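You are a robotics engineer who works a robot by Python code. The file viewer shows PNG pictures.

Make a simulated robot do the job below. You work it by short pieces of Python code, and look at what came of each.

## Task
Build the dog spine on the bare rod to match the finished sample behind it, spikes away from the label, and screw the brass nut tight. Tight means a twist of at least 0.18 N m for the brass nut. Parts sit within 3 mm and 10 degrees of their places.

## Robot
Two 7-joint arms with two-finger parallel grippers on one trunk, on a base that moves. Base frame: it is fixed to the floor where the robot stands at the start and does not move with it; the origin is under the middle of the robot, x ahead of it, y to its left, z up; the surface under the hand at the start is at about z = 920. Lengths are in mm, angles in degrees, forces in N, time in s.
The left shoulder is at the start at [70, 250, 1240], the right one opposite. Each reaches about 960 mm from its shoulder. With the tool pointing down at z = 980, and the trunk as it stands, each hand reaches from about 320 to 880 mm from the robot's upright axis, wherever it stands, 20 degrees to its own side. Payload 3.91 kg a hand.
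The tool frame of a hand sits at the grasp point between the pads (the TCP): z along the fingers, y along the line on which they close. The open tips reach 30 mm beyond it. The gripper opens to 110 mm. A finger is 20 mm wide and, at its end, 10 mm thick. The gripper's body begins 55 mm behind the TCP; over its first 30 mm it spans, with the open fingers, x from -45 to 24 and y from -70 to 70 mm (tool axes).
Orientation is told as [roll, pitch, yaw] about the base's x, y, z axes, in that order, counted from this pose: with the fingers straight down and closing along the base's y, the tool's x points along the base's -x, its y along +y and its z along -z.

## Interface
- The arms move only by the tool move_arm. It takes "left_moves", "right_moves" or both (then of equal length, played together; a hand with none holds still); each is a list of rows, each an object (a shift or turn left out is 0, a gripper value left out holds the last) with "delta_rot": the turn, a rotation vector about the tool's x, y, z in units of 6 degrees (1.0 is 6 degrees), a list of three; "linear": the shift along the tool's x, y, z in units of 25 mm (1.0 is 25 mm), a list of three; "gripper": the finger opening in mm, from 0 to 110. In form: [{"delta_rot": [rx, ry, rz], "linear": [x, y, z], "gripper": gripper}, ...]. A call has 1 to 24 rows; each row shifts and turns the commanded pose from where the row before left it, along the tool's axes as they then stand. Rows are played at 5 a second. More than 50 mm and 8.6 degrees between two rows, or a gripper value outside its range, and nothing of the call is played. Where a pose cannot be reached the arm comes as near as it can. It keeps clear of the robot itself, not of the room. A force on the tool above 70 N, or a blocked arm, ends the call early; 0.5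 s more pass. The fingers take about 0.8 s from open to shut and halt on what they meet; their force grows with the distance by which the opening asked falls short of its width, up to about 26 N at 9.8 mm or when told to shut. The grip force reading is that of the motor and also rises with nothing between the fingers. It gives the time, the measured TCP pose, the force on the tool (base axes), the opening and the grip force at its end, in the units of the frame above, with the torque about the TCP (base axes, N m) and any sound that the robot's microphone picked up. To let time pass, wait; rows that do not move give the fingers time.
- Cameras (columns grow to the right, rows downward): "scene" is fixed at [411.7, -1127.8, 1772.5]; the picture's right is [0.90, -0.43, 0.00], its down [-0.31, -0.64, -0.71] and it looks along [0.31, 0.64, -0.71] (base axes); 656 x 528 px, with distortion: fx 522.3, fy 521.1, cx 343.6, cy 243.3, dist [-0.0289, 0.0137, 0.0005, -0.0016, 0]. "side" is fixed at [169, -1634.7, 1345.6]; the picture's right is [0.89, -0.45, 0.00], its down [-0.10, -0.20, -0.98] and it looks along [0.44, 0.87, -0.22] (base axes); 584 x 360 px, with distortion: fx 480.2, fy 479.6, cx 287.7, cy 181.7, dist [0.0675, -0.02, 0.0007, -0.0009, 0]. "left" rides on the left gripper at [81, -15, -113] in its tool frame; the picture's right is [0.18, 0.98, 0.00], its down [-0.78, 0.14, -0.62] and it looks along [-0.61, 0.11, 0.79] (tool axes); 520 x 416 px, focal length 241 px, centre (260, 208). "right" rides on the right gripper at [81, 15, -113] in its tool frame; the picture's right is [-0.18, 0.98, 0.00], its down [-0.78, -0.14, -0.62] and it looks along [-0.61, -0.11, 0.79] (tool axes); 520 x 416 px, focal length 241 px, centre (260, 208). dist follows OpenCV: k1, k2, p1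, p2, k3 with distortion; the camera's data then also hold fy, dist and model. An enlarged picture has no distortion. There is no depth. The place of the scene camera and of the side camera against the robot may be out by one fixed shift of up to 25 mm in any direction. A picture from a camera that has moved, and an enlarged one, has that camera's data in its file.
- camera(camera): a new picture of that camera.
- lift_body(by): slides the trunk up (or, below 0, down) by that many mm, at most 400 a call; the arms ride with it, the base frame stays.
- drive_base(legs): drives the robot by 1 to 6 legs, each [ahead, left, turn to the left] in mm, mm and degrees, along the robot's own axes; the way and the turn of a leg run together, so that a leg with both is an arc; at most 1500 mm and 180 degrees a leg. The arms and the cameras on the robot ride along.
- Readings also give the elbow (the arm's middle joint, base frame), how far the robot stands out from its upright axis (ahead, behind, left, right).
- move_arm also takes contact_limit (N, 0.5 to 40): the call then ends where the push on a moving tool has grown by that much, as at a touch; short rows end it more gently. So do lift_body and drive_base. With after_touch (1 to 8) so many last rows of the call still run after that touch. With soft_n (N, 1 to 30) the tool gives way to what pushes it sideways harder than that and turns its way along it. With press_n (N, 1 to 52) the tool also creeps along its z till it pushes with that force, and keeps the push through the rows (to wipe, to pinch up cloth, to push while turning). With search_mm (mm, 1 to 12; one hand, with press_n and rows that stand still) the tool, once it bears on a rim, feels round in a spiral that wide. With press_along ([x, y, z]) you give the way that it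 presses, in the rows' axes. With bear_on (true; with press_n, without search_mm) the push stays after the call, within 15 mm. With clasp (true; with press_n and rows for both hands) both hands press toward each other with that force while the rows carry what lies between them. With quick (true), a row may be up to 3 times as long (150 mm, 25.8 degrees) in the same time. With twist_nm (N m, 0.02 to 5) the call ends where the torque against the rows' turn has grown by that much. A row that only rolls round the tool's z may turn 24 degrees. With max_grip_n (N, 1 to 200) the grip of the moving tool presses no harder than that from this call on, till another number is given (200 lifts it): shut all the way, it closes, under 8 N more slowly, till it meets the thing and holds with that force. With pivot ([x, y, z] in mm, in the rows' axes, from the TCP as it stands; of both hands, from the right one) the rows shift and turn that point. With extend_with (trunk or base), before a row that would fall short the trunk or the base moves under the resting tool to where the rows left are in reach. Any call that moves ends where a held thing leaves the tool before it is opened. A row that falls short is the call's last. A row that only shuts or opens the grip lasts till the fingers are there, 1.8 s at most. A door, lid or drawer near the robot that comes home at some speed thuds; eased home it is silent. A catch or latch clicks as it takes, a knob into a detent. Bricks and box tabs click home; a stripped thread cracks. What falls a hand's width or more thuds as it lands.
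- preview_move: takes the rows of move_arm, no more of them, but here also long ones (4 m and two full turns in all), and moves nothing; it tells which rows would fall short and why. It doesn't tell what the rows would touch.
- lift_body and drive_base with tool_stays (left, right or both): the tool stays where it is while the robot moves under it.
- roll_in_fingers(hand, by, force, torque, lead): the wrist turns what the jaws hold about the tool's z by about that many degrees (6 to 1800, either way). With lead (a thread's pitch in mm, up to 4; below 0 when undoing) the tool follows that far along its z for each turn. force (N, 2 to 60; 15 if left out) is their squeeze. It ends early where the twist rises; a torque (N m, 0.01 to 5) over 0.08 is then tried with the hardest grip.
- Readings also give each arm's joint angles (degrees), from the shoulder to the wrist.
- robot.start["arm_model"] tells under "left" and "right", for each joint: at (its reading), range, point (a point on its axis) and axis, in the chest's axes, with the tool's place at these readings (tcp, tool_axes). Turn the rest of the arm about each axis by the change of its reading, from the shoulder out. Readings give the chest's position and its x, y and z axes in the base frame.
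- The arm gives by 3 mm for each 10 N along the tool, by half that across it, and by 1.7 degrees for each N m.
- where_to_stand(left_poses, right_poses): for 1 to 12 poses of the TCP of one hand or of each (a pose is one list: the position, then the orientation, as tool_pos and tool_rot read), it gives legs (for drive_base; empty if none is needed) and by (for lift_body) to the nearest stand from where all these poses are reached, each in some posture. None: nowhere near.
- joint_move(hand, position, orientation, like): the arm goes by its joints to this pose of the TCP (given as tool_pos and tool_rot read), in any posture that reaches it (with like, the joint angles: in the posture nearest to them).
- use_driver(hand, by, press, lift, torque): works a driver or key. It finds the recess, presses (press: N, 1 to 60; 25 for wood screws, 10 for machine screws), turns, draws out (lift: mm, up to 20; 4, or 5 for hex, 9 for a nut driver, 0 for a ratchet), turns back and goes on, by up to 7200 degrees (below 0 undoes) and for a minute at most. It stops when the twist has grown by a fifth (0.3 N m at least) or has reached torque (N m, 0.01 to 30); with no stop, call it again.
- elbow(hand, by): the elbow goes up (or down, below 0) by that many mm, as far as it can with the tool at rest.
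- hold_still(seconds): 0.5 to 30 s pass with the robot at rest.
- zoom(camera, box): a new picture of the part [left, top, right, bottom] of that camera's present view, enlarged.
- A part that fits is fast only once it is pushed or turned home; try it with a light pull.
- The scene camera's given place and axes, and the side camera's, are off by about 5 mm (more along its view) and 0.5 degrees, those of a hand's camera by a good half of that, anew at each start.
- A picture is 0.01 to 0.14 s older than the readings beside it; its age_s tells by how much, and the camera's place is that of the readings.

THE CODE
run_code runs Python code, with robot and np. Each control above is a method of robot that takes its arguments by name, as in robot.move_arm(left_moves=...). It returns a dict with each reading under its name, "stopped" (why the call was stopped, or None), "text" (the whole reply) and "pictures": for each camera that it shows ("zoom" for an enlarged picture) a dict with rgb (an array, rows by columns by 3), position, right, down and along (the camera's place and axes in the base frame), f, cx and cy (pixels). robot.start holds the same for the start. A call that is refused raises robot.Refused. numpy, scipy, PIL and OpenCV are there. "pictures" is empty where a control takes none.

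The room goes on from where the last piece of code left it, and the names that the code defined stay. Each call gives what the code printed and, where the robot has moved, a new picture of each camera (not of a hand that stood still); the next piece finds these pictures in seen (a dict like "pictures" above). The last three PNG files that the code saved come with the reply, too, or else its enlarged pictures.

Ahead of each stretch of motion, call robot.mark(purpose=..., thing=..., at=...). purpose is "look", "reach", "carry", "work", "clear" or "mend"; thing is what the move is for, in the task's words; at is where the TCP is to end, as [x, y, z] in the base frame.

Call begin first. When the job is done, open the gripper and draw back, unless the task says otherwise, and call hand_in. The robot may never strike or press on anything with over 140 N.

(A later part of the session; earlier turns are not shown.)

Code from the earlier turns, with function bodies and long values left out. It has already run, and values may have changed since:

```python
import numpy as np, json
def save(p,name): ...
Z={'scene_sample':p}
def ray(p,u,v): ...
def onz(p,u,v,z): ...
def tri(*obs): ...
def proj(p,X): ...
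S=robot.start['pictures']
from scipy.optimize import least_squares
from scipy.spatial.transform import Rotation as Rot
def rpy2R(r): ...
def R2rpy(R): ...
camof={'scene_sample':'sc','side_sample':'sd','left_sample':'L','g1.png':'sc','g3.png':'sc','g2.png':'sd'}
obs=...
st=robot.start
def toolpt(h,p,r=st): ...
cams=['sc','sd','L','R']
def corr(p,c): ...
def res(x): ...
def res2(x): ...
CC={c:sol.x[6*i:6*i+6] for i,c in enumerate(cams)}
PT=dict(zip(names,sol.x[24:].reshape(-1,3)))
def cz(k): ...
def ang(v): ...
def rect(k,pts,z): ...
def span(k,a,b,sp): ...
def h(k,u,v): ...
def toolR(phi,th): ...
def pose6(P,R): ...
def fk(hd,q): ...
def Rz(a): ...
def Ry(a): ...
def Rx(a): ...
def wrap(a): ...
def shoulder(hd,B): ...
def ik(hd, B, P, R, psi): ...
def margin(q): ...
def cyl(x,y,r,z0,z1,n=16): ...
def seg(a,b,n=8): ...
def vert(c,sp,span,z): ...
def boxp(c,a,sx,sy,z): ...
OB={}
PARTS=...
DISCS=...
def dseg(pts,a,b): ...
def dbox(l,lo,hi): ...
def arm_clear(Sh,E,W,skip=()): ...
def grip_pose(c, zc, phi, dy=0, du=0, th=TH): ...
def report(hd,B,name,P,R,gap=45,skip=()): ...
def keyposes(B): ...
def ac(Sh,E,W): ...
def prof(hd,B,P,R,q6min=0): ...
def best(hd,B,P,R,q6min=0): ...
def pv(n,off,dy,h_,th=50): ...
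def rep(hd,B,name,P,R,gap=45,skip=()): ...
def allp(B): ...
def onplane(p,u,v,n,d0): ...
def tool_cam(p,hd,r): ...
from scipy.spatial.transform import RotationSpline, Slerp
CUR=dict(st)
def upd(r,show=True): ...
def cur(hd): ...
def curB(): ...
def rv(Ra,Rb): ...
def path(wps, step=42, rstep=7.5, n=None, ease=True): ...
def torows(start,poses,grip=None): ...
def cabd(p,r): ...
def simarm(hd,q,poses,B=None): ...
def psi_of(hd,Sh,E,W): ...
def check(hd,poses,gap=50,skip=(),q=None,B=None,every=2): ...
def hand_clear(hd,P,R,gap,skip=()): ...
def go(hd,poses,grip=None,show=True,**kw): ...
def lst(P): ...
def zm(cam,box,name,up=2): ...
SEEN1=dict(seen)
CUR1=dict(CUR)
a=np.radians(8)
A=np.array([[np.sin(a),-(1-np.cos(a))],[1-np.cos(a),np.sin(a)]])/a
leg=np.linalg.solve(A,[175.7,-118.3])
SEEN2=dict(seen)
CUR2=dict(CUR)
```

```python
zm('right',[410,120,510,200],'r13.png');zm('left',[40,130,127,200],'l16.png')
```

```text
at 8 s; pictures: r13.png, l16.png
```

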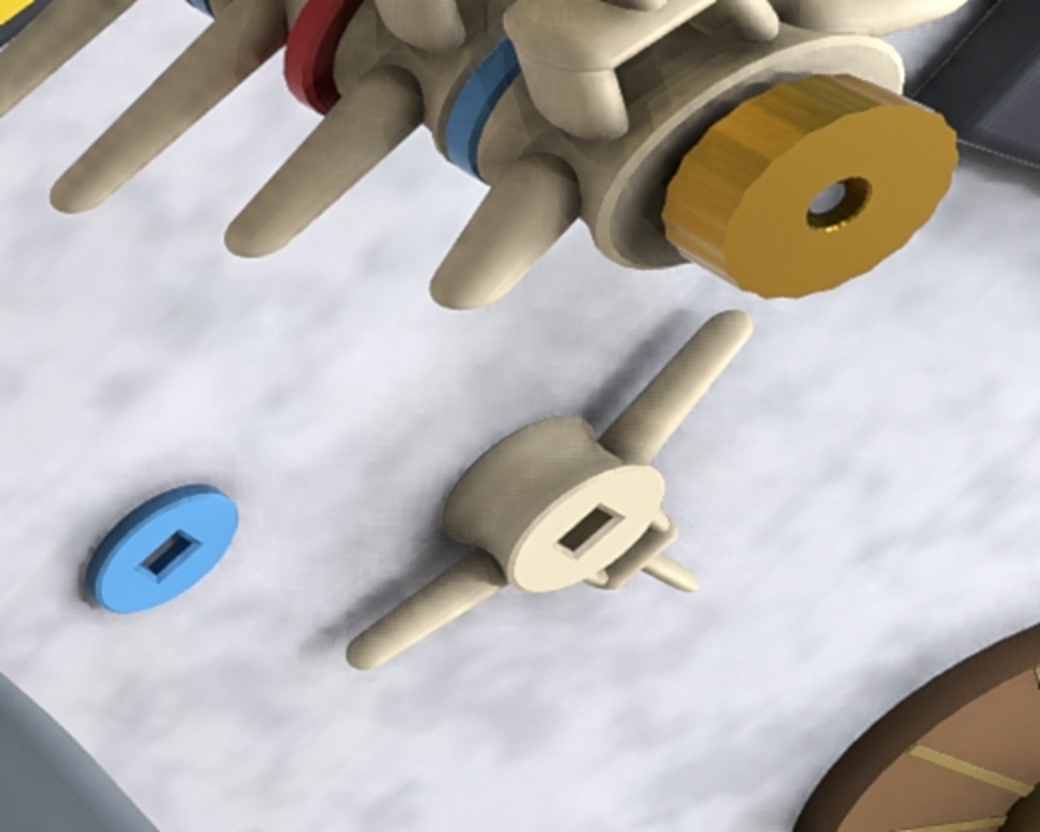

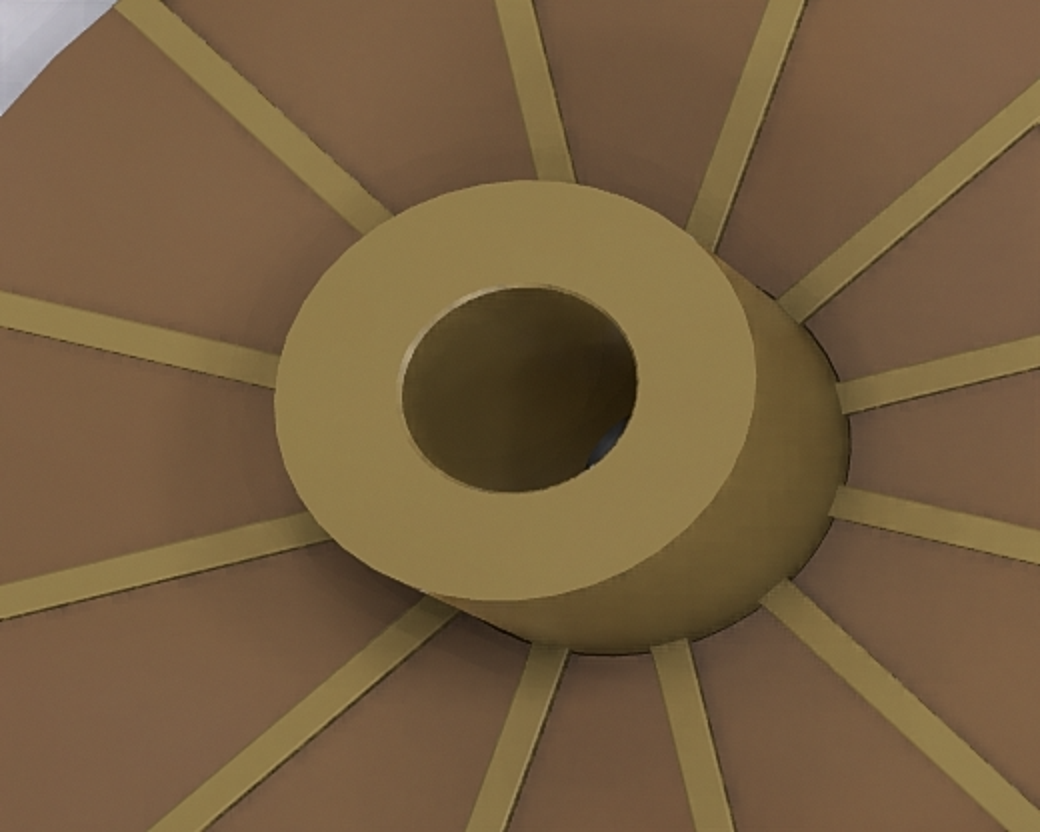

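```python
for hd in('left','right'):
    for C_,S_ in((CUR1,SEEN1),(CUR2,SEEN2)):
        b=C_['robot x, y, heading'];H=Rz(b[2]).T
        print(hd,H@(S_[hd]['position']-[b[0],b[1],0]),H@(np.array(C_[hd+'_tool_pos'])-[b[0],b[1],0]),np.round(H@S_[hd]['along'],4).tolist())
def u2(k,u,v): return (k,(u+.5)/2-.5,(v+.5)/2-.5)
def ctr(k,pts): return u2(k,*np.mean(pts,axis=0))
obs['sac']=[u2('s6.png',609,446),u2('d5.png',425,262),ctr('l10.png',[(381,470),(562,459),(559,573),(378,586)]),ctr('l13.png',[(455,446),(610,457),(605,564),(448,553)])]
obs['c1']+=[u2('l11.png',784,711),u2('l14.png',721,696)];obs['c2']+=[u2('l11.png',622,700),u2('l14.png',583,668)]
obs['c3']+=[u2('l11.png',821,154),u2('l14.png',772,188)];obs['c4']+=[u2('l11.png',670,136),u2('l14.png',643,157)]
obs['wheel']+=[u2('l16.png',518,388)]
obs['v2']+=[u2('r10.png',520,434)];obs['v3']+=[u2('r11.png',296,468)];obs['b1']+=[u2('r11.png',766,548)]
obs['red']=[u2('s8.png',477,484),('d3.png',458,127),u2('r11.png',888,218)]
obs['b2']=[('s5.png',296,440),u2('d6.png',391,442),u2('r12.png',355,352)]
obs['b3']=[('s5.png',277,73),u2('d6.png',356,218)]
obs['nut']=[('s5.png',289,280),u2('d6.png',378,322),u2('r12.png',699,505)]
obs['snut']+=[u2('r13.png',839,203)];obs['v4']+=[u2('r13.png',590,531)];obs['b4']+=[u2('r13.png',169,556)]
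FING=[('L',u2('f1.png',739,159),[1,-55.]),('L',u2('f1.png',746,368),[-1,-55.]),('L',u2('f2.png',297,86),[1,55.]),('L',u2('f2.png',215,268),[-1,55.]),
      ('L',u2('l12.png',240,218),[1,-39.3]),('L',u2('l12.png',789,307),[1,39.3]),('L',u2('l12.png',748,417),[-1,39.3]),
      ('R',u2('f3.png',668,140),[1,-55.]),('R',u2('f3.png',753,335),[-1,-55.]),('R',u2('f4.png',295,120),[1,55.]),('R',u2('f4.png',283,348),[-1,55.])]
# reported mount (camera in tool frame), averaged over readings
MOUNT={}
for hd,c in(('left','L'),('right','R')):
    ms=[tool_cam(S_[hd],hd,C_) for C_,S_ in((st,S),(CUR1,SEEN1),(CUR2,SEEN2))]
    MOUNT[c]=(np.array([81,-15 if c=='L' else 15,-113.]),Rot.from_matrix([m[1] for m in ms]).mean().as_matrix());print(np.round(MOUNT[c][1],4).tolist())
def camR(p): return Rot.from_matrix(np.c_[p['right'],p['down'],p['along']]).as_matrix()
def corrH(p,c,cam,shot=np.zeros(6)):
    Rt=camR(p)@MOUNT[cam][1].T;q=dict(p)
    q['position']=p['position']+Rt@c[:3]+shot[:3]
    Rc=Rot.from_rotvec(shot[3:],degrees=True).as_matrix()@Rt@Rot.from_rotvec(c[3:],degrees=True).as_matrix()@MOUNT[cam][1]
    q['right'],q['down'],q['along']=Rc.T;return q
def incam(p,c,cam):
    q=dict(p);q['position']=MOUNT[cam][0]+c[:3];q['right'],q['down'],q['along']=(Rot.from_rotvec(c[3:],degrees=True).as_matrix()@MOUNT[cam][1]).T;return q
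LEVEL=[('v1','v2','v3','v4','v5'),('b1','b2','b3','b4','red'),('c1','c2','c3','c4'),('v1a','v1b','v4a','v4b')]
def BA(sp=0.3,sr=0.05,verbose=True):
    global CC,PT,FW
    names=list(obs);shots=sorted({tuple(Z[k]['position']) for n in names for k,_,_ in obs[n] if camof[k] in'LR'})
    X0=np.array([PT[n] if n in PT else tri(*[(Z[k],u,v) for k,u,v in obs[n]])[0] for n in names]);ns=len(shots)
    def un(x): return {c:x[6*i:6*i+6] for i,c in enumerate(cams)},x[24:26],x[26:26+6*ns].reshape(-1,6),dict(zip(names,x[26+6*ns:].reshape(-1,3)))
    def rs(x,lab=None):
        C,fw,SH,P=un(x);r=[];cc={}
        for n in names:
            for k,u,v in obs[n]:
                c=camof[k]
                if k not in cc: cc[k]=corrH(Z[k],C[c],c,SH[shots.index(tuple(Z[k]['position']))]) if c in'LR' else corr(Z[k],C[c])
                e=proj(cc[k],P[n])-[u,v];r+=list(e/1.0)
                if lab is not None and np.abs(e).max()>1.2: lab.append((n,k,e.round(1).tolist()))
        for c,(k,u,v),(sx,y) in FING:
            e=proj(incam(Z[k],C[c],c),[sx*fw[0],y+np.sign(y)*fw[1],30])-[u,v];r+=list(e/2)
            if lab is not None: lab.append((k,e.round(1).tolist()))
        for c in cams: r+=list(C[c][:3]/(15 if c in('sc','sd') else 2.5))+list(C[c][3:]/(0.5 if c in('sc','sd') else 0.35))
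        r+=list((C['sc'][:3]-C['sd'][:3])/7)+[(fw[0]-10)/1,fw[1]/0.5]+list((SH/([sp]*3+[sr]*3)).ravel())
        for g in LEVEL:
            m=np.mean([P[n][2] for n in g]);r+=[(P[n][2]-m)/0.3 for n in g]
        return np.array(r)
    s=least_squares(rs,np.r_[np.zeros(24),10,0,np.zeros(6*ns),X0.ravel()]);CC,FW,SH,PT=un(s.x);lab=[];rs(s.x,lab)
    print('cost',s.cost,CC,FW);print(SH);print(lab)
    if verbose:
        for n in names: print(n,PT[n],end='; ')
BA()
```

```text
left [ 683.15  255.01 1184.6 ] [ 656.31  232.35 1047.6 ] [-0.1743, -0.1206, -0.9773]
left [ 684.02  251.93 1185.2 ] [ 658.86  231.27 1048.2 ] [-0.1741, -0.122, -0.9771]
right [ 283.95 -488.4  1469.  ] [ 365.02 -502.04 1355.8 ] [0.6022, -0.1095, -0.7908]
right [ 284.34 -490.36 1469.2 ] [ 365.26 -504.5  1357.1 ] [0.6044, -0.112, -0.7887]
[[0.1782, -0.7757, -0.6054], [0.984, 0.1405, 0.1096], [0.0001, -0.6153, 0.7883]]
[[-0.1772, -0.7761, -0.6052], [0.9842, -0.1389, -0.1101], [0.0014, -0.6151, 0.7884]]
cost 33.680596808194 {'sc': array([ -5.58,  -7.72, -18.11,  -0.18,   0.13,   0.12]), 'sd': array([ -4.48,   5.93, -19.06,   0.59,   0.11,   0.02]), 'L': array([ 5.31,  0.71, -2.22, -0.  ,  0.27, -0.07]), 'R': array([-1.37, -3.02,  1.19, -0.24, -0.22, -0.3 ])} [9.72 0.4 ]
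[[-0.05 -0.12  0.13 -0.02 -0.01 -0.02]
 [-0.02  0.22 -0.02  0.04  0.01  0.02]
 [-0.17  0.1   0.13  0.04  0.   -0.01]
 [-0.1  -0.4   0.08 -0.06  0.02  0.02]
 [ 0.35  0.2  -0.31  0.04 -0.05  0.02]]
[('c3', 's4.png', [-1.3, 0.3]), ('wheel', 'l3.png', [-0.1, 1.3]), ('v4b', 'l5.png', [0.4, -1.3]), ('f1.png', [-0.1, -0.3]), ('f1.png', [-0.2, 1.2]), ('f2.png', [0.7, 0.2]), ('f2.png', [1.2, 0.9]), ('l12.png', [0.1, -0.1]), ('l12.png', [-0.0, -0.0]), ('l12.png', [0.6, -1.9]), ('f3.png', [0.4, 0.1]), ('f3.png', [0.8, 0.3]), ('f4.png', [-1.0, 0.3]), ('f4.png', [-1.0, -0.7])]
tip [ 725.41   43.74 1160.02]; c1 [690.19 108.19 942.02]; c2 [712.93 100.98 942.01]; c3 [659.59  13.25 942.01]; c4 [682.08   5.86 942.01]; snut [ 667.55 -265.17 1162.43]; v4 [844.77 -65.54 945.43]; v5 [682.92 -80.   945.38]; v1 [ 432.58 -684.5   945.48]; v1a [ 382.6  -647.48  932.34]; v1b [ 487.13 -715.12  932.22]; v2 [ 625.9  -747.05  945.56]; v3 [ 837.91 -866.42  945.21]; b1 [ 880.98 -753.89  925.42]; b4 [ 860.   -147.01  925.23]; wheel [943.55 118.77 947.41]; v4a [796.79 -45.97 932.37]; v4b [890.52 -93.68 932.52]; sac [787.49 188.07 955.73]; red [ 782.2  -702.14  925.47]; b2 [ 745.32 -457.39  925.51]; b3 [ 829.05 -268.09  925.49]; nut [ 776.07 -388.15  933.66];
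at 8 s; pictures: none, as the robot has not moved
```

```python
BA(1.0,0.15);print();BA(0.05,0.01)
print()
def cz(k):
    c=camof[k];return corrH(Z[k],CC[c],c) if c in 'LR' else corr(Z[k],CC[c])
def H2(u,v): return ((u+.5)/2-.5,(v+.5)/2-.5)
def rect2(k,pts,z):
    P=np.array([onz(cz(k),*H2(u,v),z) for u,v in pts]); c=P.mean(0)
    a=(P[1]-P[0]+P[2]-P[3])/2; b=(P[3]-P[0]+P[2]-P[1])/2
    print(k,'c',c,'a',np.linalg.norm(a).round(2),ang(a).round(1),'b',np.linalg.norm(b).round(2),ang(b).round(1));return c
zs=PT['sac'][2]
rect2('l10.png',[(381,470),(562,459),(559,573),(378,586)],zs);rect2('l13.png',[(455,446),(610,457),(605,564),(448,553)],zs)
rect2('l13.png',[(466,463),(593,472),(589,552),(462,543)],zs-1.2)
print('alae',onz(cz('l13.png'),*H2(180,495),zs-10),onz(cz('l13.png'),*H2(848,520),zs-10),'flange',onz(cz('l13.png'),*H2(315,495),zs-1),onz(cz('l13.png'),*H2(739,520),zs-1))
print('rod foot',[onz(cz('l11.png'),*H2(*p),PT['c1'][2]) for p in [(428,415),(470,420),(477,369)]],[onz(cz('l14.png'),*H2(*p),PT['c1'][2]) for p in [(429,391),(463,398)]])
print('label',ang(PT['c1']-PT['c3']),ang(PT['c2']-PT['c4']))
# flange rim and foot rim of a vertebra, seen from the side camera
c=PT['v4'];vd=Rz(64.5+180)@[1,0,0]
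for uv in [(886,430),(886,511)]: print(onplane(cz('d5.png'),*H2(*uv),vd,(c+13.6*vd)@vd))
```

```text
cost 24.345260368612657 {'sc': array([ -5.74,  -8.12, -16.09,  -0.29,   0.08,   0.14]), 'sd': array([ -4.39,   2.69, -17.98,   0.54,   0.11,   0.04]), 'L': array([ 5.13,  0.84, -1.74,  0.06,  0.22, -0.13]), 'R': array([-1.65, -2.56,  1.78, -0.08, -0.24, -0.25])} [9.68 0.23]
[[-0.39 -0.11  0.75  0.02 -0.02 -0.  ]
 [ 0.06  0.75  0.16  0.06 -0.03  0.07]
 [-0.52 -0.18  0.26  0.04 -0.01 -0.05]
 [ 0.06 -0.72 -0.42 -0.08  0.02  0.11]
 [ 0.83  0.29 -0.6   0.04 -0.08  0.04]]
[('v4b', 'l5.png', [0.5, -1.3]), ('f1.png', [-0.2, -0.9]), ('f1.png', [-0.4, 0.5]), ('f2.png', [0.6, 0.6]), ('f2.png', [0.9, 1.1]), ('l12.png', [0.3, -0.4]), ('l12.png', [-0.3, 0.1]), ('l12.png', [0.3, -1.9]), ('f3.png', [0.3, -0.1]), ('f3.png', [0.7, 0.0]), ('f4.png', [-0.8, 0.4]), ('f4.png', [-0.7, -0.5])]
tip [ 725.76   43.65 1159.35]; c1 [690.68 107.88 940.9 ]; c2 [713.46 100.71 940.88]; c3 [660.23  12.83 940.87]; c4 [682.77   5.5  940.88]; snut [ 667.87 -265.66 1162.19]; v4 [845.54 -66.03 944.62]; v5 [683.41 -80.54 944.6 ]; v1 [ 433.02 -685.48  944.75]; v1a [ 382.91 -648.42  931.58]; v1b [ 487.71 -716.2   931.53]; v2 [ 627.01 -747.76  944.73]; v3 [ 839.72 -867.43  944.49]; b1 [ 882.83 -754.61  924.59]; b4 [ 860.86 -147.54  924.42]; wheel [944.46 118.86 946.23]; v4a [797.45 -46.43 931.62]; v4b [891.38 -94.15 931.78]; sac [787.89 187.95 954.35]; red [ 783.7  -702.79  924.61]; b2 [ 746.44 -457.68  924.63]; b3 [ 830.08 -268.37  924.63]; nut [ 777.21 -388.31  932.68]; 
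cost 57.81531693199885 {'sc': array([ -5.81,  -8.01, -18.99,  -0.09,   0.27,   0.04]), 'sd': array([ -7.08,   7.66, -19.82,   0.63,   0.16,  -0.08]), 'L': array([ 5.17,  0.51, -2.57, -0.17,  0.4 ,  0.14]), 'R': array([-1.53, -3.17,  0.43, -0.35, -0.03, -0.24])} [9.74 0.53]
[[ 0.01 -0.01  0.01 -0.   -0.   -0.  ]
 [-0.02  0.01 -0.01  0.    0.    0.  ]
 [-0.01  0.02  0.01  0.   -0.    0.  ]
 [-0.02 -0.05  0.02 -0.01  0.   -0.  ]
 [ 0.04  0.03 -0.04  0.01 -0.01  0.  ]]
[('c1', 'l11.png', [-0.0, -1.3]), ('c3', 's4.png', [-1.7, 0.0]), ('c3', 'l2.png', [1.5, -1.5]), ('c3', 'l11.png', [-1.0, -1.6]), ('c3', 'l14.png', [-2.2, 0.8]), ('c4', 'l2.png', [0.6, -1.2]), ('snut', 'left_sample', [-0.2, 1.3]), ('v4', 'l5.png', [0.0, 1.3]), ('v2', 's2.png', [0.1, 1.3]), ('v2', 'r10.png', [1.3, -0.1]), ('v3', 'd4.png', [0.4, -1.3]), ('wheel', 'l3.png', [-0.3, 1.7]), ('f1.png', [-0.5, 1.3]), ('f1.png', [-0.2, 3.0]), ('f2.png', [1.3, -1.3]), ('f2.png', [2.1, -0.2]), ('l12.png', [-0.1, 0.5]), ('l12.png', [0.3, -0.6]), ('l12.png', [1.1, -2.3]), ('f3.png', [1.0, 1.0]), ('f3.png', [1.3, 1.3]), ('f4.png', [-1.6, 0.1]), ('f4.png', [-1.3, -0.8])]
tip [ 725.09   43.05 1160.59]; c1 [689.72 108.37 942.81]; c2 [712.39 101.05 942.79]; c3 [658.71  13.53 942.84]; c4 [681.07   6.03 942.8 ]; snut [ 666.95 -265.17 1162.45]; v4 [843.73 -65.91 945.56]; v5 [681.93 -79.64 945.6 ]; v1 [ 431.   -683.65  945.58]; v1a [ 381.07 -646.56  932.49]; v1b [ 485.43 -714.32  932.23]; v2 [ 623.91 -746.98  945.77]; v3 [ 835.31 -866.54  945.24]; b1 [ 878.49 -754.17  925.43]; b4 [ 858.7  -147.34  925.24]; wheel [942.76 117.61 948.13]; v4a [795.86 -46.1  932.5 ]; v4b [889.26 -94.11 932.61]; sac [787.23 187.84 956.53]; red [ 780.03 -702.28  925.53]; b2 [ 743.7  -457.54  925.62]; b3 [ 827.74 -268.29  925.57]; nut [ 774.49 -388.49  933.93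]; 
l10.png c [787.36 188.1  956.53] a 13.02 167.2 b 9.08 76.9
l13.png c [787.   187.57 956.53] a 13.11 167.2 b 9.1 77.0
l13.png c [787.05 187.56 955.33] a 10.72 167.1 b 6.83 77.3
alae [815.26 180.53 946.53] [757.95 191.59 946.53] flange [804.45 183.86 955.53] [769.51 191.4  955.53]
rod foot [array([728.94,  48.36, 942.81]), array([723.14,  50.49, 942.81]), array([720.1 ,  42.05, 942.81])] [array([728.29,  48.04, 942.81]), array([722.64,  49.81, 942.81])]
label 71.89151967111265 71.752700164667
[838.69 -78.58 945.08]
[838.28 -78.38 920.02]
at 8 s; pictures: none, as the robot has not moved
```

```python
BA(0.7,0.1,False);ZT=918.2
def campose(hd,p=None):
    c='L' if hd=='left' else 'R'
    if p is None: p=robot.camera(camera=hd)['pictures'][hd]
    Rt=camR(p)@MOUNT[c][1].T;return p['position']-Rt@MOUNT[c][0],Rt
def go(hd,poses,grip=None,show=True,start=None,**kw):
    rows=torows(start or campose(hd),poses,grip)
    r=upd(robot.move_arm(**{hd+'_moves':rows},**kw),False)
    if show: status(hd,r,poses[-1])
    return r
def status(hd,r,tgt=None):
    P,R=campose(hd);Pt,Rt=cur(hd);q=r[hd+'_joint angles'];B=curB();Sh=shoulder(hd,B)
    print('t',r['t'],'stop:',r['stopped'],'| P',P,'read',Pt,'F',r[hd+'_ft_force'],'T',r[hd+'_wrist_torque'],'gap',r[hd+'_finger_gap'],r[hd+'_grip_force'])
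    if tgt is not None: print('   err cam',P-tgt[0],Rot.from_matrix(R@tgt[1].T).as_rotvec(degrees=True),'err read',Pt-tgt[0],Rot.from_matrix(Rt@tgt[1].T).as_rotvec(degrees=True))
    E=np.array(r[hd+'_elbow']);W=P-190*R[:,2]
    print('   q',q,'psi',round(psi_of(hd,Sh,E,W)),'E',E,'arm',arm_clear(Sh,E,W),'chest',r['chest position'])
    ex=[l for l in r['text'].split('\n') if not l.startswith(('t:','left_','right_','trunk','stands','chest','robot x','left joints','right joints'))]
    if ex: print('   ',' | '.join(ex))
c=rect2('l13.png',[(455,446),(610,457),(605,564),(448,553)],PT['sac'][2])
st_=campose('left');print(st_[0],cur('left')[0])
Pg,Rg=grip_pose(c,ZT+14,-102.9,0,2.5,48)
robot.mark(purpose='reach',thing='sacrum (bottom bone of the dog spine)',at=lst(Pg))
poses=path([st_,(Pg+[0,0,40],Rg),(Pg,Rg)],step=25)
r=go('left',poses,grip=76)
zm('left',[150,110,370,286],'l20.png')
```

```text
cost 26.648351719336553 {'sc': array([ -5.62,  -7.97, -16.9 ,  -0.25,   0.09,   0.14]), 'sd': array([ -4.19,   3.88, -18.4 ,   0.55,   0.11,   0.04]), 'L': array([ 5.2 ,  0.83, -1.88,  0.06,  0.23, -0.12]), 'R': array([-1.52, -2.76,  1.6 , -0.14, -0.25, -0.28])} [9.69 0.29]
[[-0.25 -0.16  0.49  0.   -0.01 -0.01]
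 [ 0.07  0.56  0.05  0.05 -0.01  0.05]
 [-0.45 -0.02  0.25  0.05 -0.   -0.04]
 [-0.03 -0.64 -0.2  -0.07  0.02  0.07]
 [ 0.68  0.27 -0.52  0.04 -0.06  0.03]]
[('v4b', 'l5.png', [0.5, -1.3]), ('f1.png', [-0.1, -0.8]), ('f1.png', [-0.3, 0.6]), ('f2.png', [0.6, 0.5]), ('f2.png', [1.0, 1.1]), ('l12.png', [0.2, -0.3]), ('l12.png', [-0.2, 0.1]), ('l12.png', [0.3, -1.8]), ('f3.png', [0.3, -0.1]), ('f3.png', [0.7, 0.0]), ('f4.png', [-0.9, 0.4]), ('f4.png', [-0.8, -0.5])]
l13.png c [786.66 187.49 954.84] a 13.17 167.5 b 9.14 77.3
[ 797.61  201.88 1049.45] [ 798.3  202.6 1048.2]
t 9.2 stop: None | P [791.79 199.6  958.74] read [792.2 201.1 958.6] F [0.2, -0.3, -0.4] T [0.0, 0.01, -0.01] gap 75.4 0.1
   err cam [ 2.21 -0.67 -0.96] [-0.16  0.2  -0.16] err read [ 2.62  0.84 -1.11] [-0.19  0.04 -0.2 ]
   q [61.7, 38.8, -73.7, 62.5, 120.5, -81.0, 82.2] psi 99 E [ 462.3  412.6 1168.7] arm (137, 'sac') chest [181.7, -119.1, 1317.4]
at 9 s; pictures: scene, left, side, l20.png
```

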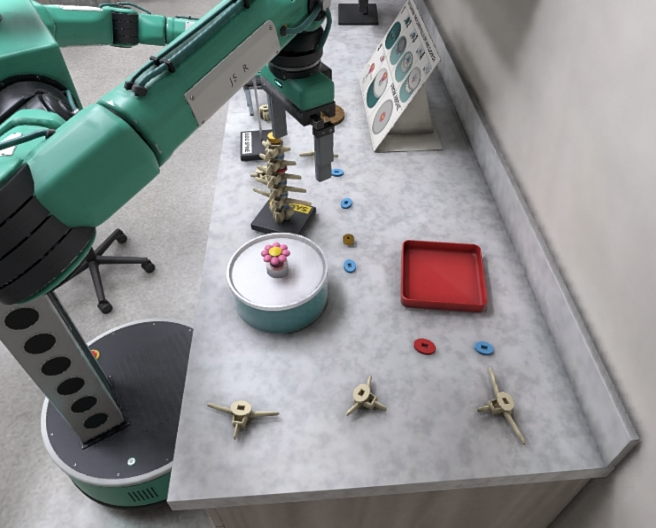

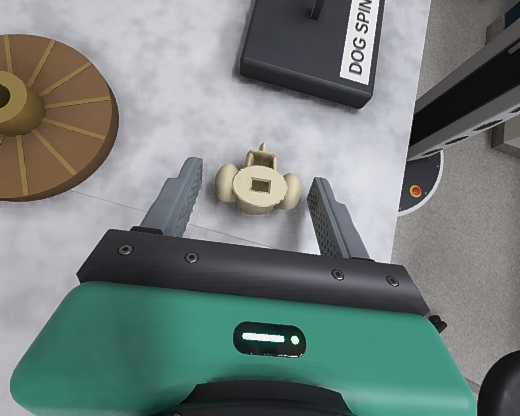

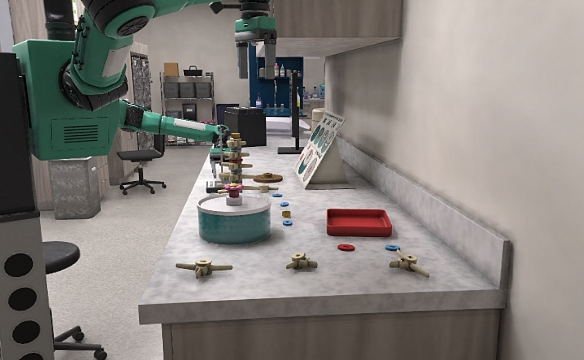

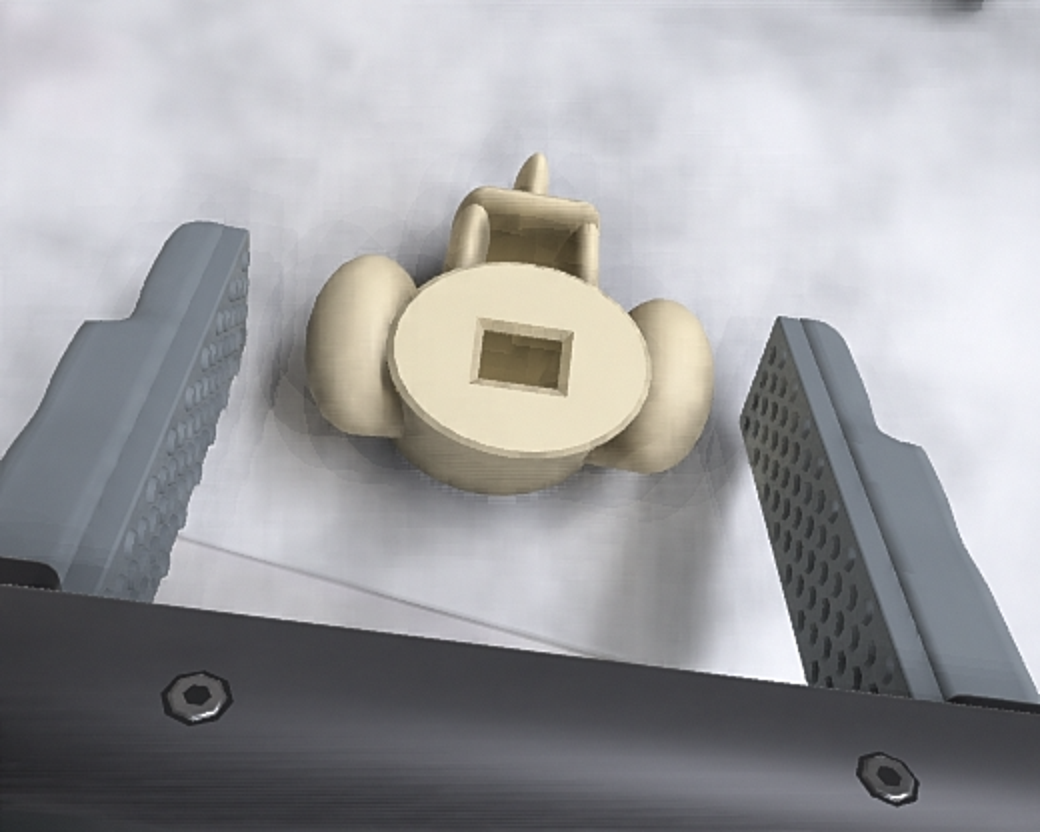

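```python
def holeinfo(hd,k,pts,z):
    c=rect2(k,pts,z);P,R=campose(hd,Z[k]);l=R.T@(c-P);corner=P+R@[-10,0,30];u=R[:,2]*[1,1,0];u/=np.linalg.norm(u)
    print('  in tool',l,'| behind corner',((corner-c)@u).round(2),'above corner',(c[2]-corner[2]).round(2),'azimuth',ang(u).round(1));return c,l
c,l=holeinfo('left','l20.png',[(478,317),(575,330),(567,398),(469,383)],PT['sac'][2])
```

```text
l20.png c [787.96 186.1  954.84] a 13.09 167.7 b 9.26 76.9
  in tool [ 6.43  0.67 13.05] | behind corner 1.68 above corner 23.55 azimuth -103.2
at 9 s; pictures: none, as the robot has not moved
```

```python
def grip(hd,g,force=None):
    kw={} if force is None else dict(max_grip_n=force)
    r=upd(robot.move_arm(**{hd+'_moves':[dict(gripper=g)]},**kw),False);status(hd,r);return r
r=grip('left',0,16)
zm('left',[215,135,302,205],'l21.png');zm('left',[190,130,340,250],'l22.png')
# refreshed places
ROD=PT['tip'][:2].copy();SP=-18.0
dx=np.array([-2.5,-0.5,1.0])
for n in ('sample','rod','rodbase','wheel','sign','nut','v106','v65','tray','flower'): OB[n]=OB[n]+dx
for n,k in (('v145','v3'),('v126','v1'),('v106','v4'),('v86','v2'),('v65','v5')): PARTS[n]=(tuple(PT[k][:2]),)+PARTS[n][1:]
for n in DISCS: DISCS[n]=(tuple(PT[n][:2]),DISCS[n][1])
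del OB['sac']
def above(hd,l,Rg,top,back=0,left=0):
    # TCP pose that puts tool point l over the rod at height top, set back / to the left
    u=Rg[:,2]*[1,1,0];u/=np.linalg.norm(u);w=np.cross([0,0,1],u)
    return np.array([ROD[0],ROD[1],top])-back*u+left*w-Rg@l,Rg
s0=campose('left');Rrod=Rz(SP+102.9)@s0[1]
look=above('left',l,Rrod,1160+37+18,45,28)
mid=Slerp([0,1],Rot.from_matrix([s0[1],Rrod]))
wl=[s0,(s0[0]+[0,0,45],s0[1]),(np.array([745,165,1150.]),mid(0.5).as_matrix()),look]
pl=path(wl);check('left',pl,60)
Pv,Rv=pv('v145',90,-17.5,6,38)
s1=campose('right');pr=path([s1,(Pv+[0,0,110],Rv)]);print(len(pl),len(pr));check('right',pr,90)
```

```text
t 10.4 stop: None | P [790.17 201.16 958.13] read [792.2 200.7 958.4] F [0.2, -0.4, 0.1] T [0.02, -0.03, 0.01] gap 57.5 15.1
   q [61.8, 38.7, -73.7, 62.4, 120.4, -81.1, 82.3] psi 99 E [ 467.5  409.7 1169. ] arm (138, 'sac') chest [181.6, -119.1, 1317.4]
0 [790. 201. 980.] hand (72, 'wheel') arm (200, 'wheel') cab 313 psi 100 [ 63  39 -74  63 121 -82  84] err 0.0
2 [ 784.  197. 1056.] hand (111, 'wheel') arm (252, 'rod') cab 248 psi 101 [ 67  45 -72  75 122 -78  97] err 0.0
4 [ 769.  185. 1103.] hand (107, 'rod') arm (239, 'rod') cab 220 psi 100 [ 68  52 -71  89 119 -66 116] err 0.0
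6 [ 753.  172. 1135.] hand (86, 'rod') arm (229, 'rod') cab 208 psi 98 [ 71  57 -73 101 111 -55 136] err 0.0
8 [ 738.  158. 1161.] hand (66, 'rod') arm (220, 'rod') cab 202 psi 97 [ 75  61 -76 112  97 -47 163] err 0.0
10 [ 718.  137. 1188.] hand (46, 'rod') arm (222, 'rod') cab 200 psi 62 [ 127   53 -139  117  109  -17  172] err 23.9
12 [ 694.  108. 1211.] hand (46, 'rod') arm (218, 'rod') cab 203 psi 17 [ 152   13 -169  131  149   19  176] err 0.0
14 [ 679.   90. 1219.] hand (53, 'rod') arm (222, 'rod') cab 208 psi 9 [ 156    4 -168  135  164   24  177] err 0.0
15 13
0 [ 622. -581. 1343.] hand (254, 'flower') arm (321, 'flower') cab 295 psi 87 [  23  110   -3  112  115 -103   17] err 0.0
2 [ 658. -629. 1293.] hand (217, 'flower') arm (321, 'flower') cab 306 psi 83 [  11  108   -2  106  106 -103    0] err 0.0
4 [ 694. -678. 1243.] hand (208, 'flower') arm (321, 'flower') cab 316 psi 75 [ -5 109   3  98  99 -98 -17] err 0.0
6 [ 730. -727. 1193.] hand (206, 'flower') arm (317, 'flower') cab 334 psi 65 [-22 112   8  89  95 -90 -32] err 0.0
8 [ 767. -776. 1144.] hand (179, 'v86') arm (307, 'flower') cab 362 psi 54 [-39 116  12  78  93 -81 -47] err 0.0
10 [ 803. -825. 1094.] hand (122, 'v145') arm (259, 'tray') cab 398 psi 43 [-56 121  15  66  93 -72 -60] err 0.0
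12 [ 824. -854. 1064.] hand (91, 'v145') arm (226, 'tray') cab 392 psi 36 [-66 124  17  56  94 -66 -69] err 0.0
at 10 s; pictures: scene, left, side, l21.png, l22.png
```

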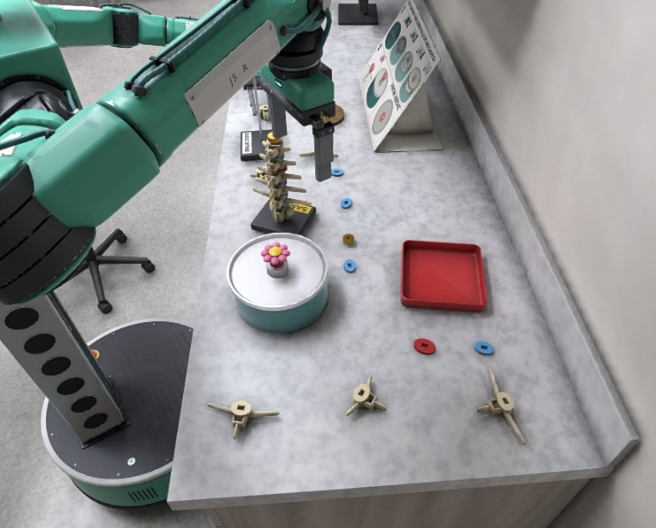

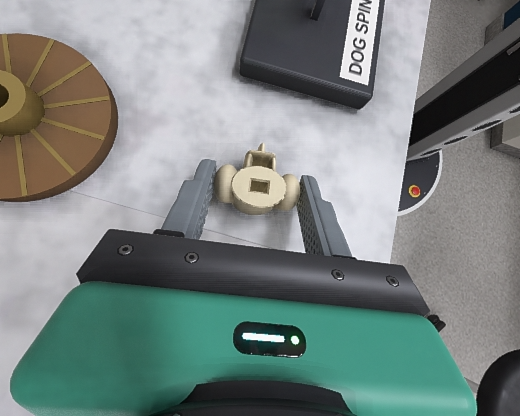

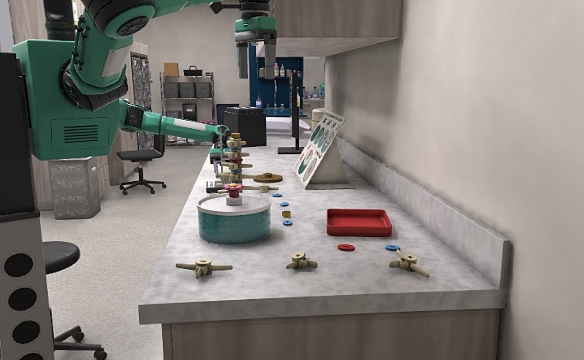

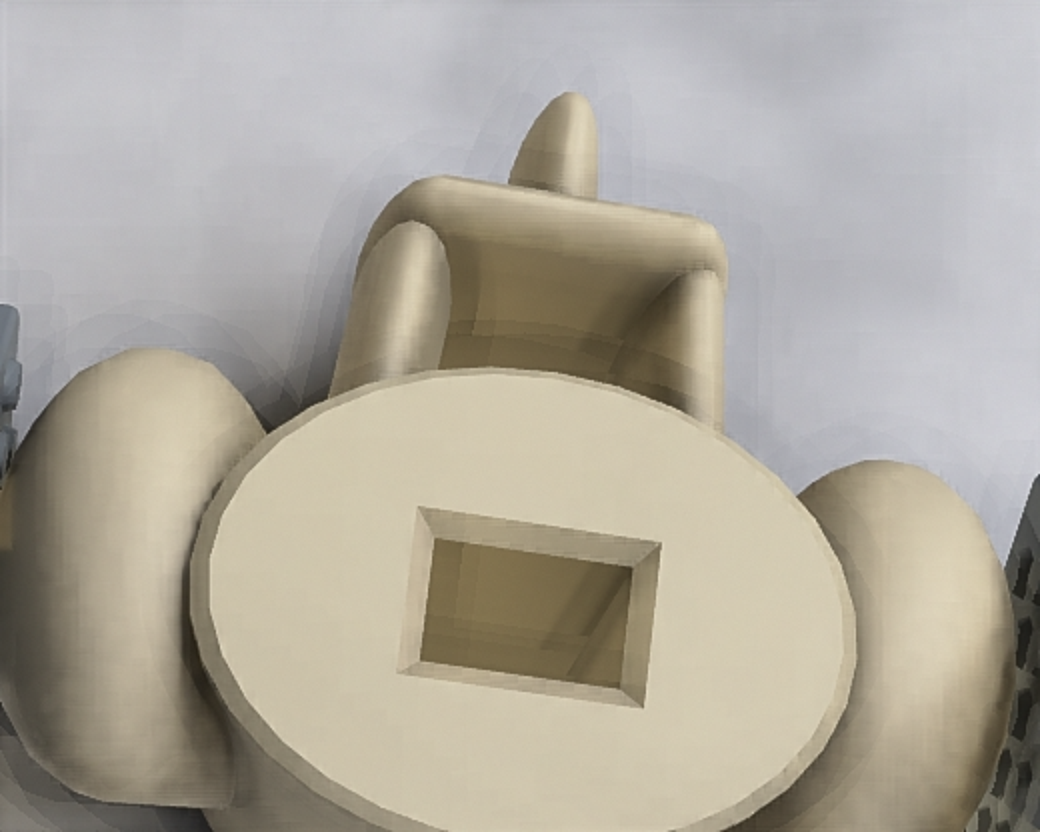

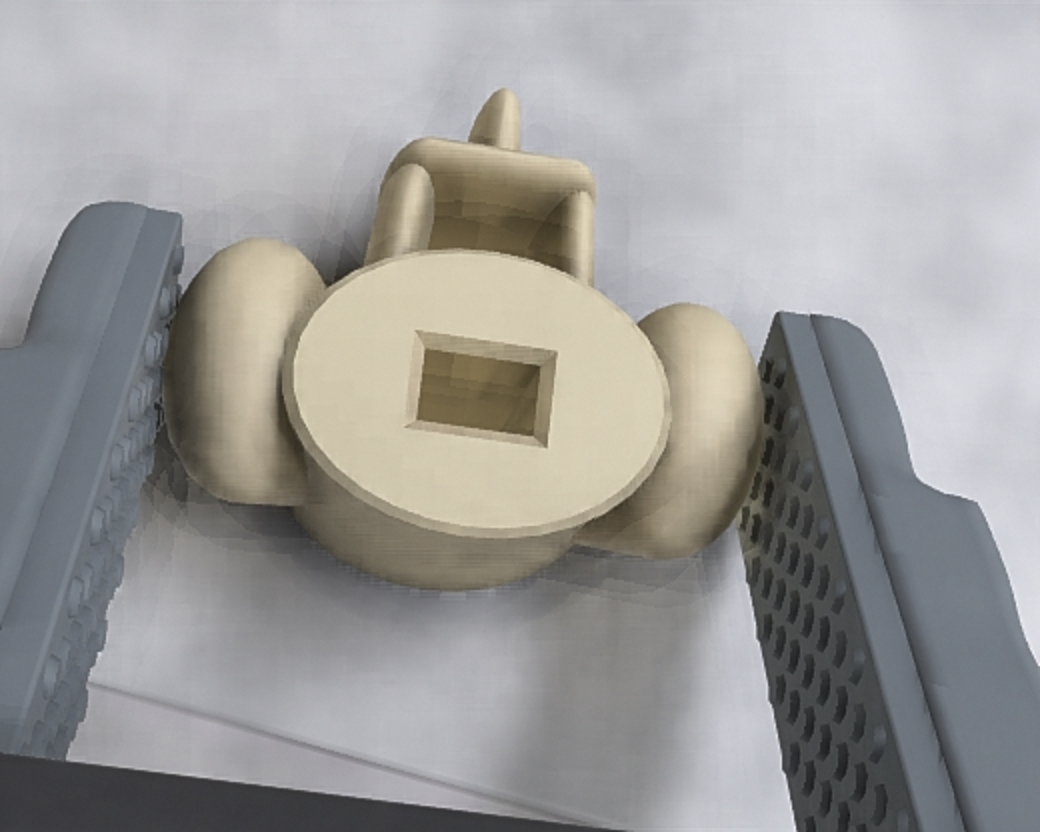

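```python
c,l=holeinfo('left','l21.png',[(417,506),(662,543),(644,708),(396,673)],PT['sac'][2]-0.4)
def iksel(hd,P,R,psi,br=-1,near=None,B=None):
    L=[s for s in ik(hd,B or curB(),P,R,psi) if margin(s[0])>1 and np.sign(s[0][5])==br]
    if not L: return None
    near=np.array(CUR[hd+'_joint angles'] if near is None else near)
    return min(L,key=lambda s:np.abs(s[0]-near).sum())[0]
def fkw(hd,q,B=None):
    B=B or curB();H=Rz(B[2]);o=np.array([B[0],B[1],B[3]]);p,Rm,pts,ax=fk(hd,q);pts=pts@H.T+o
    return H@p+o,H@Rm,pts[1],pts[3],pts[5]
def jcheck(hd,q0,q1,gap=50,n=9,skip=()):
    print('from',np.round(q0),'to',np.round(q1))
    for t in np.linspace(0,1,n):
        P,R,Sh,E,W=fkw(hd,(1-t)*np.array(q0)+t*np.array(q1))
        cab=min(cabd(W,58),cabd(E,65),cabd((E+W)/2,50),cabd(P+R@[88,0,-122],35))
        print(f'{t:.2f}',P.round(0),'W',W.round(0),'E',E.round(0),'z',R[:,2],'xup',R[2,0].round(2),'hand',hand_clear(hd,P,R,gap,skip),'arm',arm_clear(Sh,E,W),'cab',round(cab))
look=above('left',l,Rrod,1160+37+22,50,30)
up=(np.array([735,215,1215.]),s0[1])
pl=path([s0,(s0[0]+[0,0,60],s0[1]),up]);qa=check('left',pl,60,every=3)
qa=iksel('left',*up,99);print(qa)
for psi in (60,70,80,90,100): print(psi,iksel('left',*look,psi))
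qb=iksel('left',*look,80);jcheck('left',qa,qb,60)
qv=iksel('right',Pv+[0,0,110],Rv,70);jcheck('right',CUR['right_joint angles'],qv,110)
```

```text
l21.png c [787.1  188.09 954.44] a 13.13 167.6 b 9.07 77.5
  in tool [ 6.21  0.02 12.45] | behind corner 2.24 above corner 23.79 azimuth -103.3
0 [790. 201. 980.] hand (72, 'wheel') arm (201, 'wheel') cab 313 psi 100 [ 63  39 -74  63 121 -82  84] err 0.0
3 [ 780.  204. 1098.] hand (140, 'rod') arm (265, 'rod') cab 215 psi 102 [ 71  44 -71  74 123 -86  95] err 0.0
6 [ 741.  213. 1203.] hand (144, 'rod') arm (302, 'rod') cab 176 psi 104 [ 77  51 -68  84 128 -90 104] err 0.0
7 [ 735.  215. 1215.] hand (147, 'rod') arm (309, 'rod') cab 177 psi 105 [ 78  52 -68  85 128 -91 106] err 0.0
[ 83.35  52.78 -76.3   84.69 132.42 -88.17 102.78]
60 [ 133.3    44.73 -132.81  135.37   49.79  -42.77  -94.7 ]
70 [ 122.75   50.06 -120.45  135.37   52.47  -50.21 -102.95]
80 [ 109.48   53.55 -105.43  135.37   53.63  -57.85 -110.03]
90 [  94.39   54.65  -88.62  135.37   53.66  -65.53 -116.44]
100 [  79.49   53.13  -71.98  135.37   52.81  -73.18 -122.54]
from [ 83.  53. -76.  85. 132. -88. 103.] to [ 109.   54. -105.  135.   54.  -58. -110.]
0.00 [ 735.  217. 1217.] W [ 767.  355. 1343.] E [ 422.  480. 1292.] z [-0.17 -0.73 -0.67] xup 0.74 hand (149, 'rod') arm (312, 'rod') cab 177
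0.12 [ 732.  203. 1202.] W [ 751.  316. 1354.] E [ 423.  480. 1306.] z [-0.1  -0.59 -0.8 ] xup 0.49 hand (121, 'rod') arm (283, 'rod') cab 173
0.25 [ 730.  193. 1192.] W [ 730.  279. 1361.] E [ 422.  481. 1319.] z [-0.   -0.45 -0.89] xup 0.11 hand (98, 'rod') arm (258, 'rod') cab 176
0.38 [ 728.  183. 1187.] W [ 706.  246. 1365.] E [ 421.  481. 1333.] z [ 0.12 -0.33 -0.94] xup -0.22 hand (87, 'rod') arm (236, 'rod') cab 185
0.50 [ 725.  172. 1188.] W [ 678.  216. 1366.] E [ 420.  481. 1346.] z [ 0.25 -0.23 -0.94] xup -0.34 hand (89, 'rod') arm (221, 'rod') cab 199
0.62 [ 720.  158. 1193.] W [ 647.  190. 1365.] E [ 417.  481. 1359.] z [ 0.39 -0.17 -0.91] xup -0.19 hand (100, 'rod') arm (211, 'rod') cab 218
0.75 [ 712.  140. 1201.] W [ 613.  169. 1361.] E [ 414.  481. 1372.] z [ 0.52 -0.15 -0.84] xup 0.16 hand (77, 'rod') arm (210, 'rod') cab 234
0.88 [ 697.  119. 1212.] W [ 578.  152. 1356.] E [ 410.  481. 1385.] z [ 0.63 -0.17 -0.76] xup 0.53 hand (49, 'rod') arm (216, 'rod') cab 206
1.00 [ 675.   95. 1224.] W [ 540.  139. 1351.] E [ 406.  481. 1397.] z [ 0.71 -0.24 -0.66] xup 0.75 hand (60, 'rod') arm (230, 'rod') cab 212
from [  26.  112.   -3.  114.  118. -103.   22.] to [  93.   67. -115.   57.   66.  -82.  -72.]
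0.00 [ 608. -563. 1361.] W [ 607. -563. 1551.] E [ 289. -730. 1460.] z [ 0. -0. -1.] xup -0.0 hand (272, 'flower') arm (321, 'flower') cab 290
0.12 [ 642. -622. 1318.] W [ 636. -635. 1508.] E [ 293. -743. 1417.] z [ 0.03  0.07 -1.  ] xup -0.04 hand (240, 'flower') arm (321, 'flower') cab 346
0.25 [ 672. -670. 1261.] W [ 666. -689. 1450.] E [ 308. -750. 1377.] z [ 0.04  0.1  -0.99] xup -0.06 hand (211, 'flower') arm (317, 'flower') cab 385
0.38 [ 700. -707. 1197.] W [ 698. -724. 1386.] E [ 331. -752. 1344.] z [ 0.01  0.09 -1.  ] xup -0.04 hand (189, 'flower') arm (307, 'flower') cab 410
0.50 [ 726. -733. 1134.] W [ 731. -740. 1324.] E [ 361. -748. 1318.] z [-0.03  0.04 -1.  ] xup 0.01 hand (162, 'flower') arm (292, 'flower') cab 425
0.62 [ 750. -756. 1082.] W [ 765. -744. 1271.] E [ 396. -739. 1302.] z [-0.08 -0.06 -0.99] xup 0.1 hand (122, 'v145') arm (274, 'flower') cab 432
0.75 [ 773. -780. 1048.] W [ 797. -740. 1232.] E [ 432. -725. 1297.] z [-0.12 -0.21 -0.97] xup 0.24 hand (82, 'v145') arm (252, 'flower') cab 434
0.88 [ 798. -812. 1041.] W [ 827. -737. 1213.] E [ 469. -709. 1304.] z [-0.15 -0.39 -0.91] xup 0.42 hand (70, 'v145') arm (229, 'tray') cab 430
1.00 [ 825. -852. 1068.] W [ 854. -739. 1217.] E [ 502. -690. 1321.] z [-0.15 -0.6  -0.79] xup 0.62 hand (97, 'v145') arm (229, 'tray') cab 421
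at 10 s; pictures: none, as the robot has not moved
```

```python
def jmove(hd,P,R,q):
    r=upd(robot.joint_move(hand=hd,position=lst(P),orientation=[float(round(a,2)) for a in R2rpy(R)],like=[float(round(a,1)) for a in q]),False);status(hd,r,(P,R));return r
lsac=l.copy();Rsac=s0[1].copy()
robot.mark(purpose='carry',thing='sacrum onto the bare rod',at=lst(above('left',l,Rrod,941+36.5)[0]))
up=(np.array([735,215,1225.]),s0[1])
r=go('left',path([s0,(s0[0]+[0,0,60],s0[1]),up]),start=s0)
if r['stopped'] is None:
    r=jmove('left',*look,qb)
    robot.mark(purpose='reach',thing='widest vertebra',at=lst(Pv+[0,0,110]))
    r=jmove('right',Pv+[0,0,110],Rv,qv)
zm('left',[215,135,302,205],'l23.png');print(proj(corrH(robot.camera(camera='left')['pictures']['left'],CC['L'],'L'),PT['tip']))
```

```text
t 12.0 stop: stopped in row 6 (left hand): the held thing left the tool; the commanded pose is now the measured one | P [ 777.88  202.19 1112.74] read [ 777.9  202.1 1112.2] F [0.5, -0.7, 0.4] T [-0.03, 0.02, 0.02] gap 36.9 0.1
   err cam [  42.88  -12.81 -112.26] [-0.08 -0.6   0.19] err read [  42.9  -12.9 -112.8] [-0.01 -0.56  0.22]
   q [71.2, 46.3, -70.5, 76.9, 123.7, -85.7, 96.5] psi 102 E [ 451.9  447.7 1232.1] arm (266, 'rod') chest [182.7, -117.8, 1319.3]
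    heard: thud | stopped in row 6 (left hand): the held thing left the tool; the commanded pose is now the measured one
[ 333.16 -102.66]
at 12 s; pictures: scene, left, side, l23.png
```

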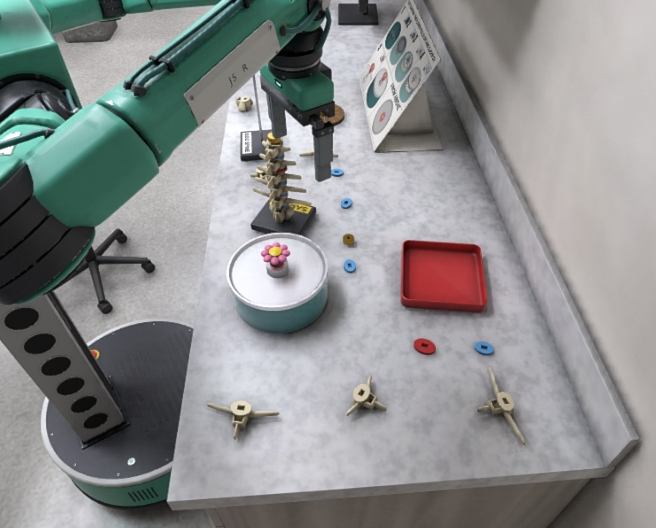

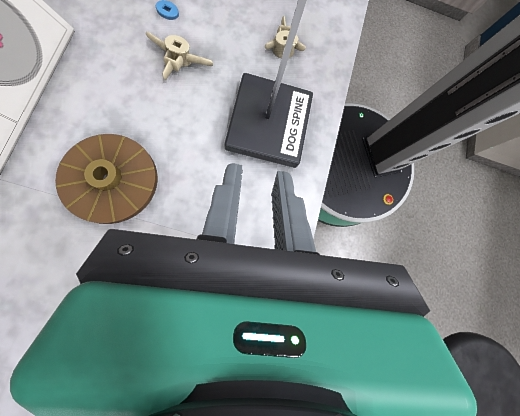

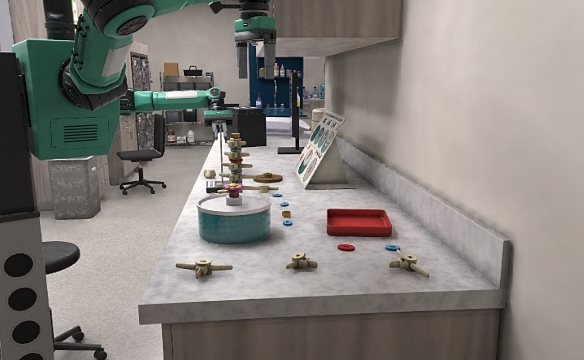

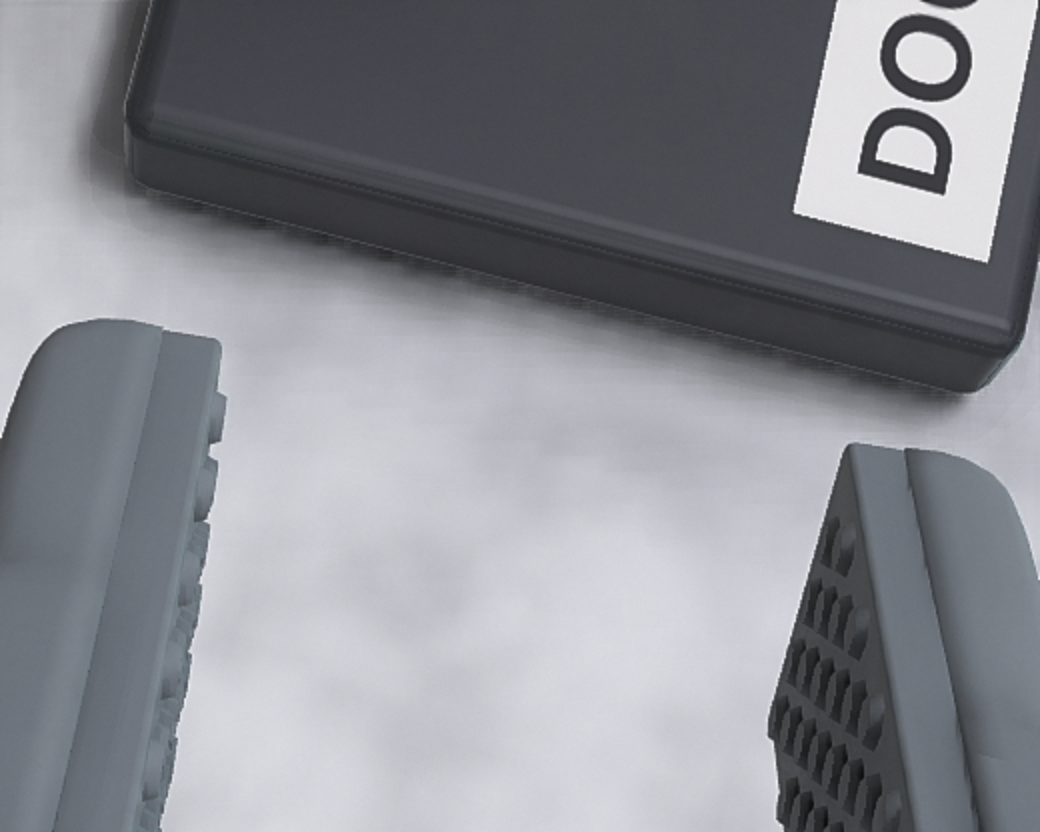

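```python
zm('scene',[200,65,309,153],'s10.png');zm('side',[170,140,267,200],'d10.png')
print(r['text'])
```

```text
t: 12.0
left_tool_pos: [777.9, 202.1, 1112.2]
left_tool_rot: [-0.4, 48.0, 76.9]
left_ft_force: [0.5, -0.7, 0.4]
left_wrist_torque: [-0.03, 0.02, 0.02]
left_finger_gap: 36.9
left_grip_force: 0.1
left_joint angles: [71.2, 46.3, -70.5, 76.9, 123.7, -85.7, 96.5]
left_elbow: [451.9, 447.7, 1232.1]
right_tool_pos: [613.7, -566.1, 1354.8]
right_tool_rot: [0.2, 0.2, 7.8]
right_ft_force: [0.5, -0.2, 0.1]
right_wrist_torque: [-0.01, -0.01, 0.02]
right_finger_gap: 110.1
right_grip_force: 0.1
right_joint angles: [25.7, 111.4, -2.9, 114.6, 118.3, -102.5, 22.3]
right_elbow: [288.3, -726.8, 1453.5]
left joints allow a turn about the tool's z of: [270.0, -80.0]
trunk travel left (down, up): [-754.0, 186.0]
robot x, y, heading: [178.4, -119.1, 8.1]
stands out: [746.0, 290.0, 605.0, 705.0]
chest position: [182.7, -117.8, 1319.3]
chest axes: [[0.9906, 0.1369, -0.0041], [-0.1369, 0.9906, 0.0007], [0.0042, -0.0001, 1.0]]
heard: thud
stopped in row 6 (left hand): the held thing left the tool; the commanded pose is now the measured one
at 13 s; pictures: s10.png, d10.png
```

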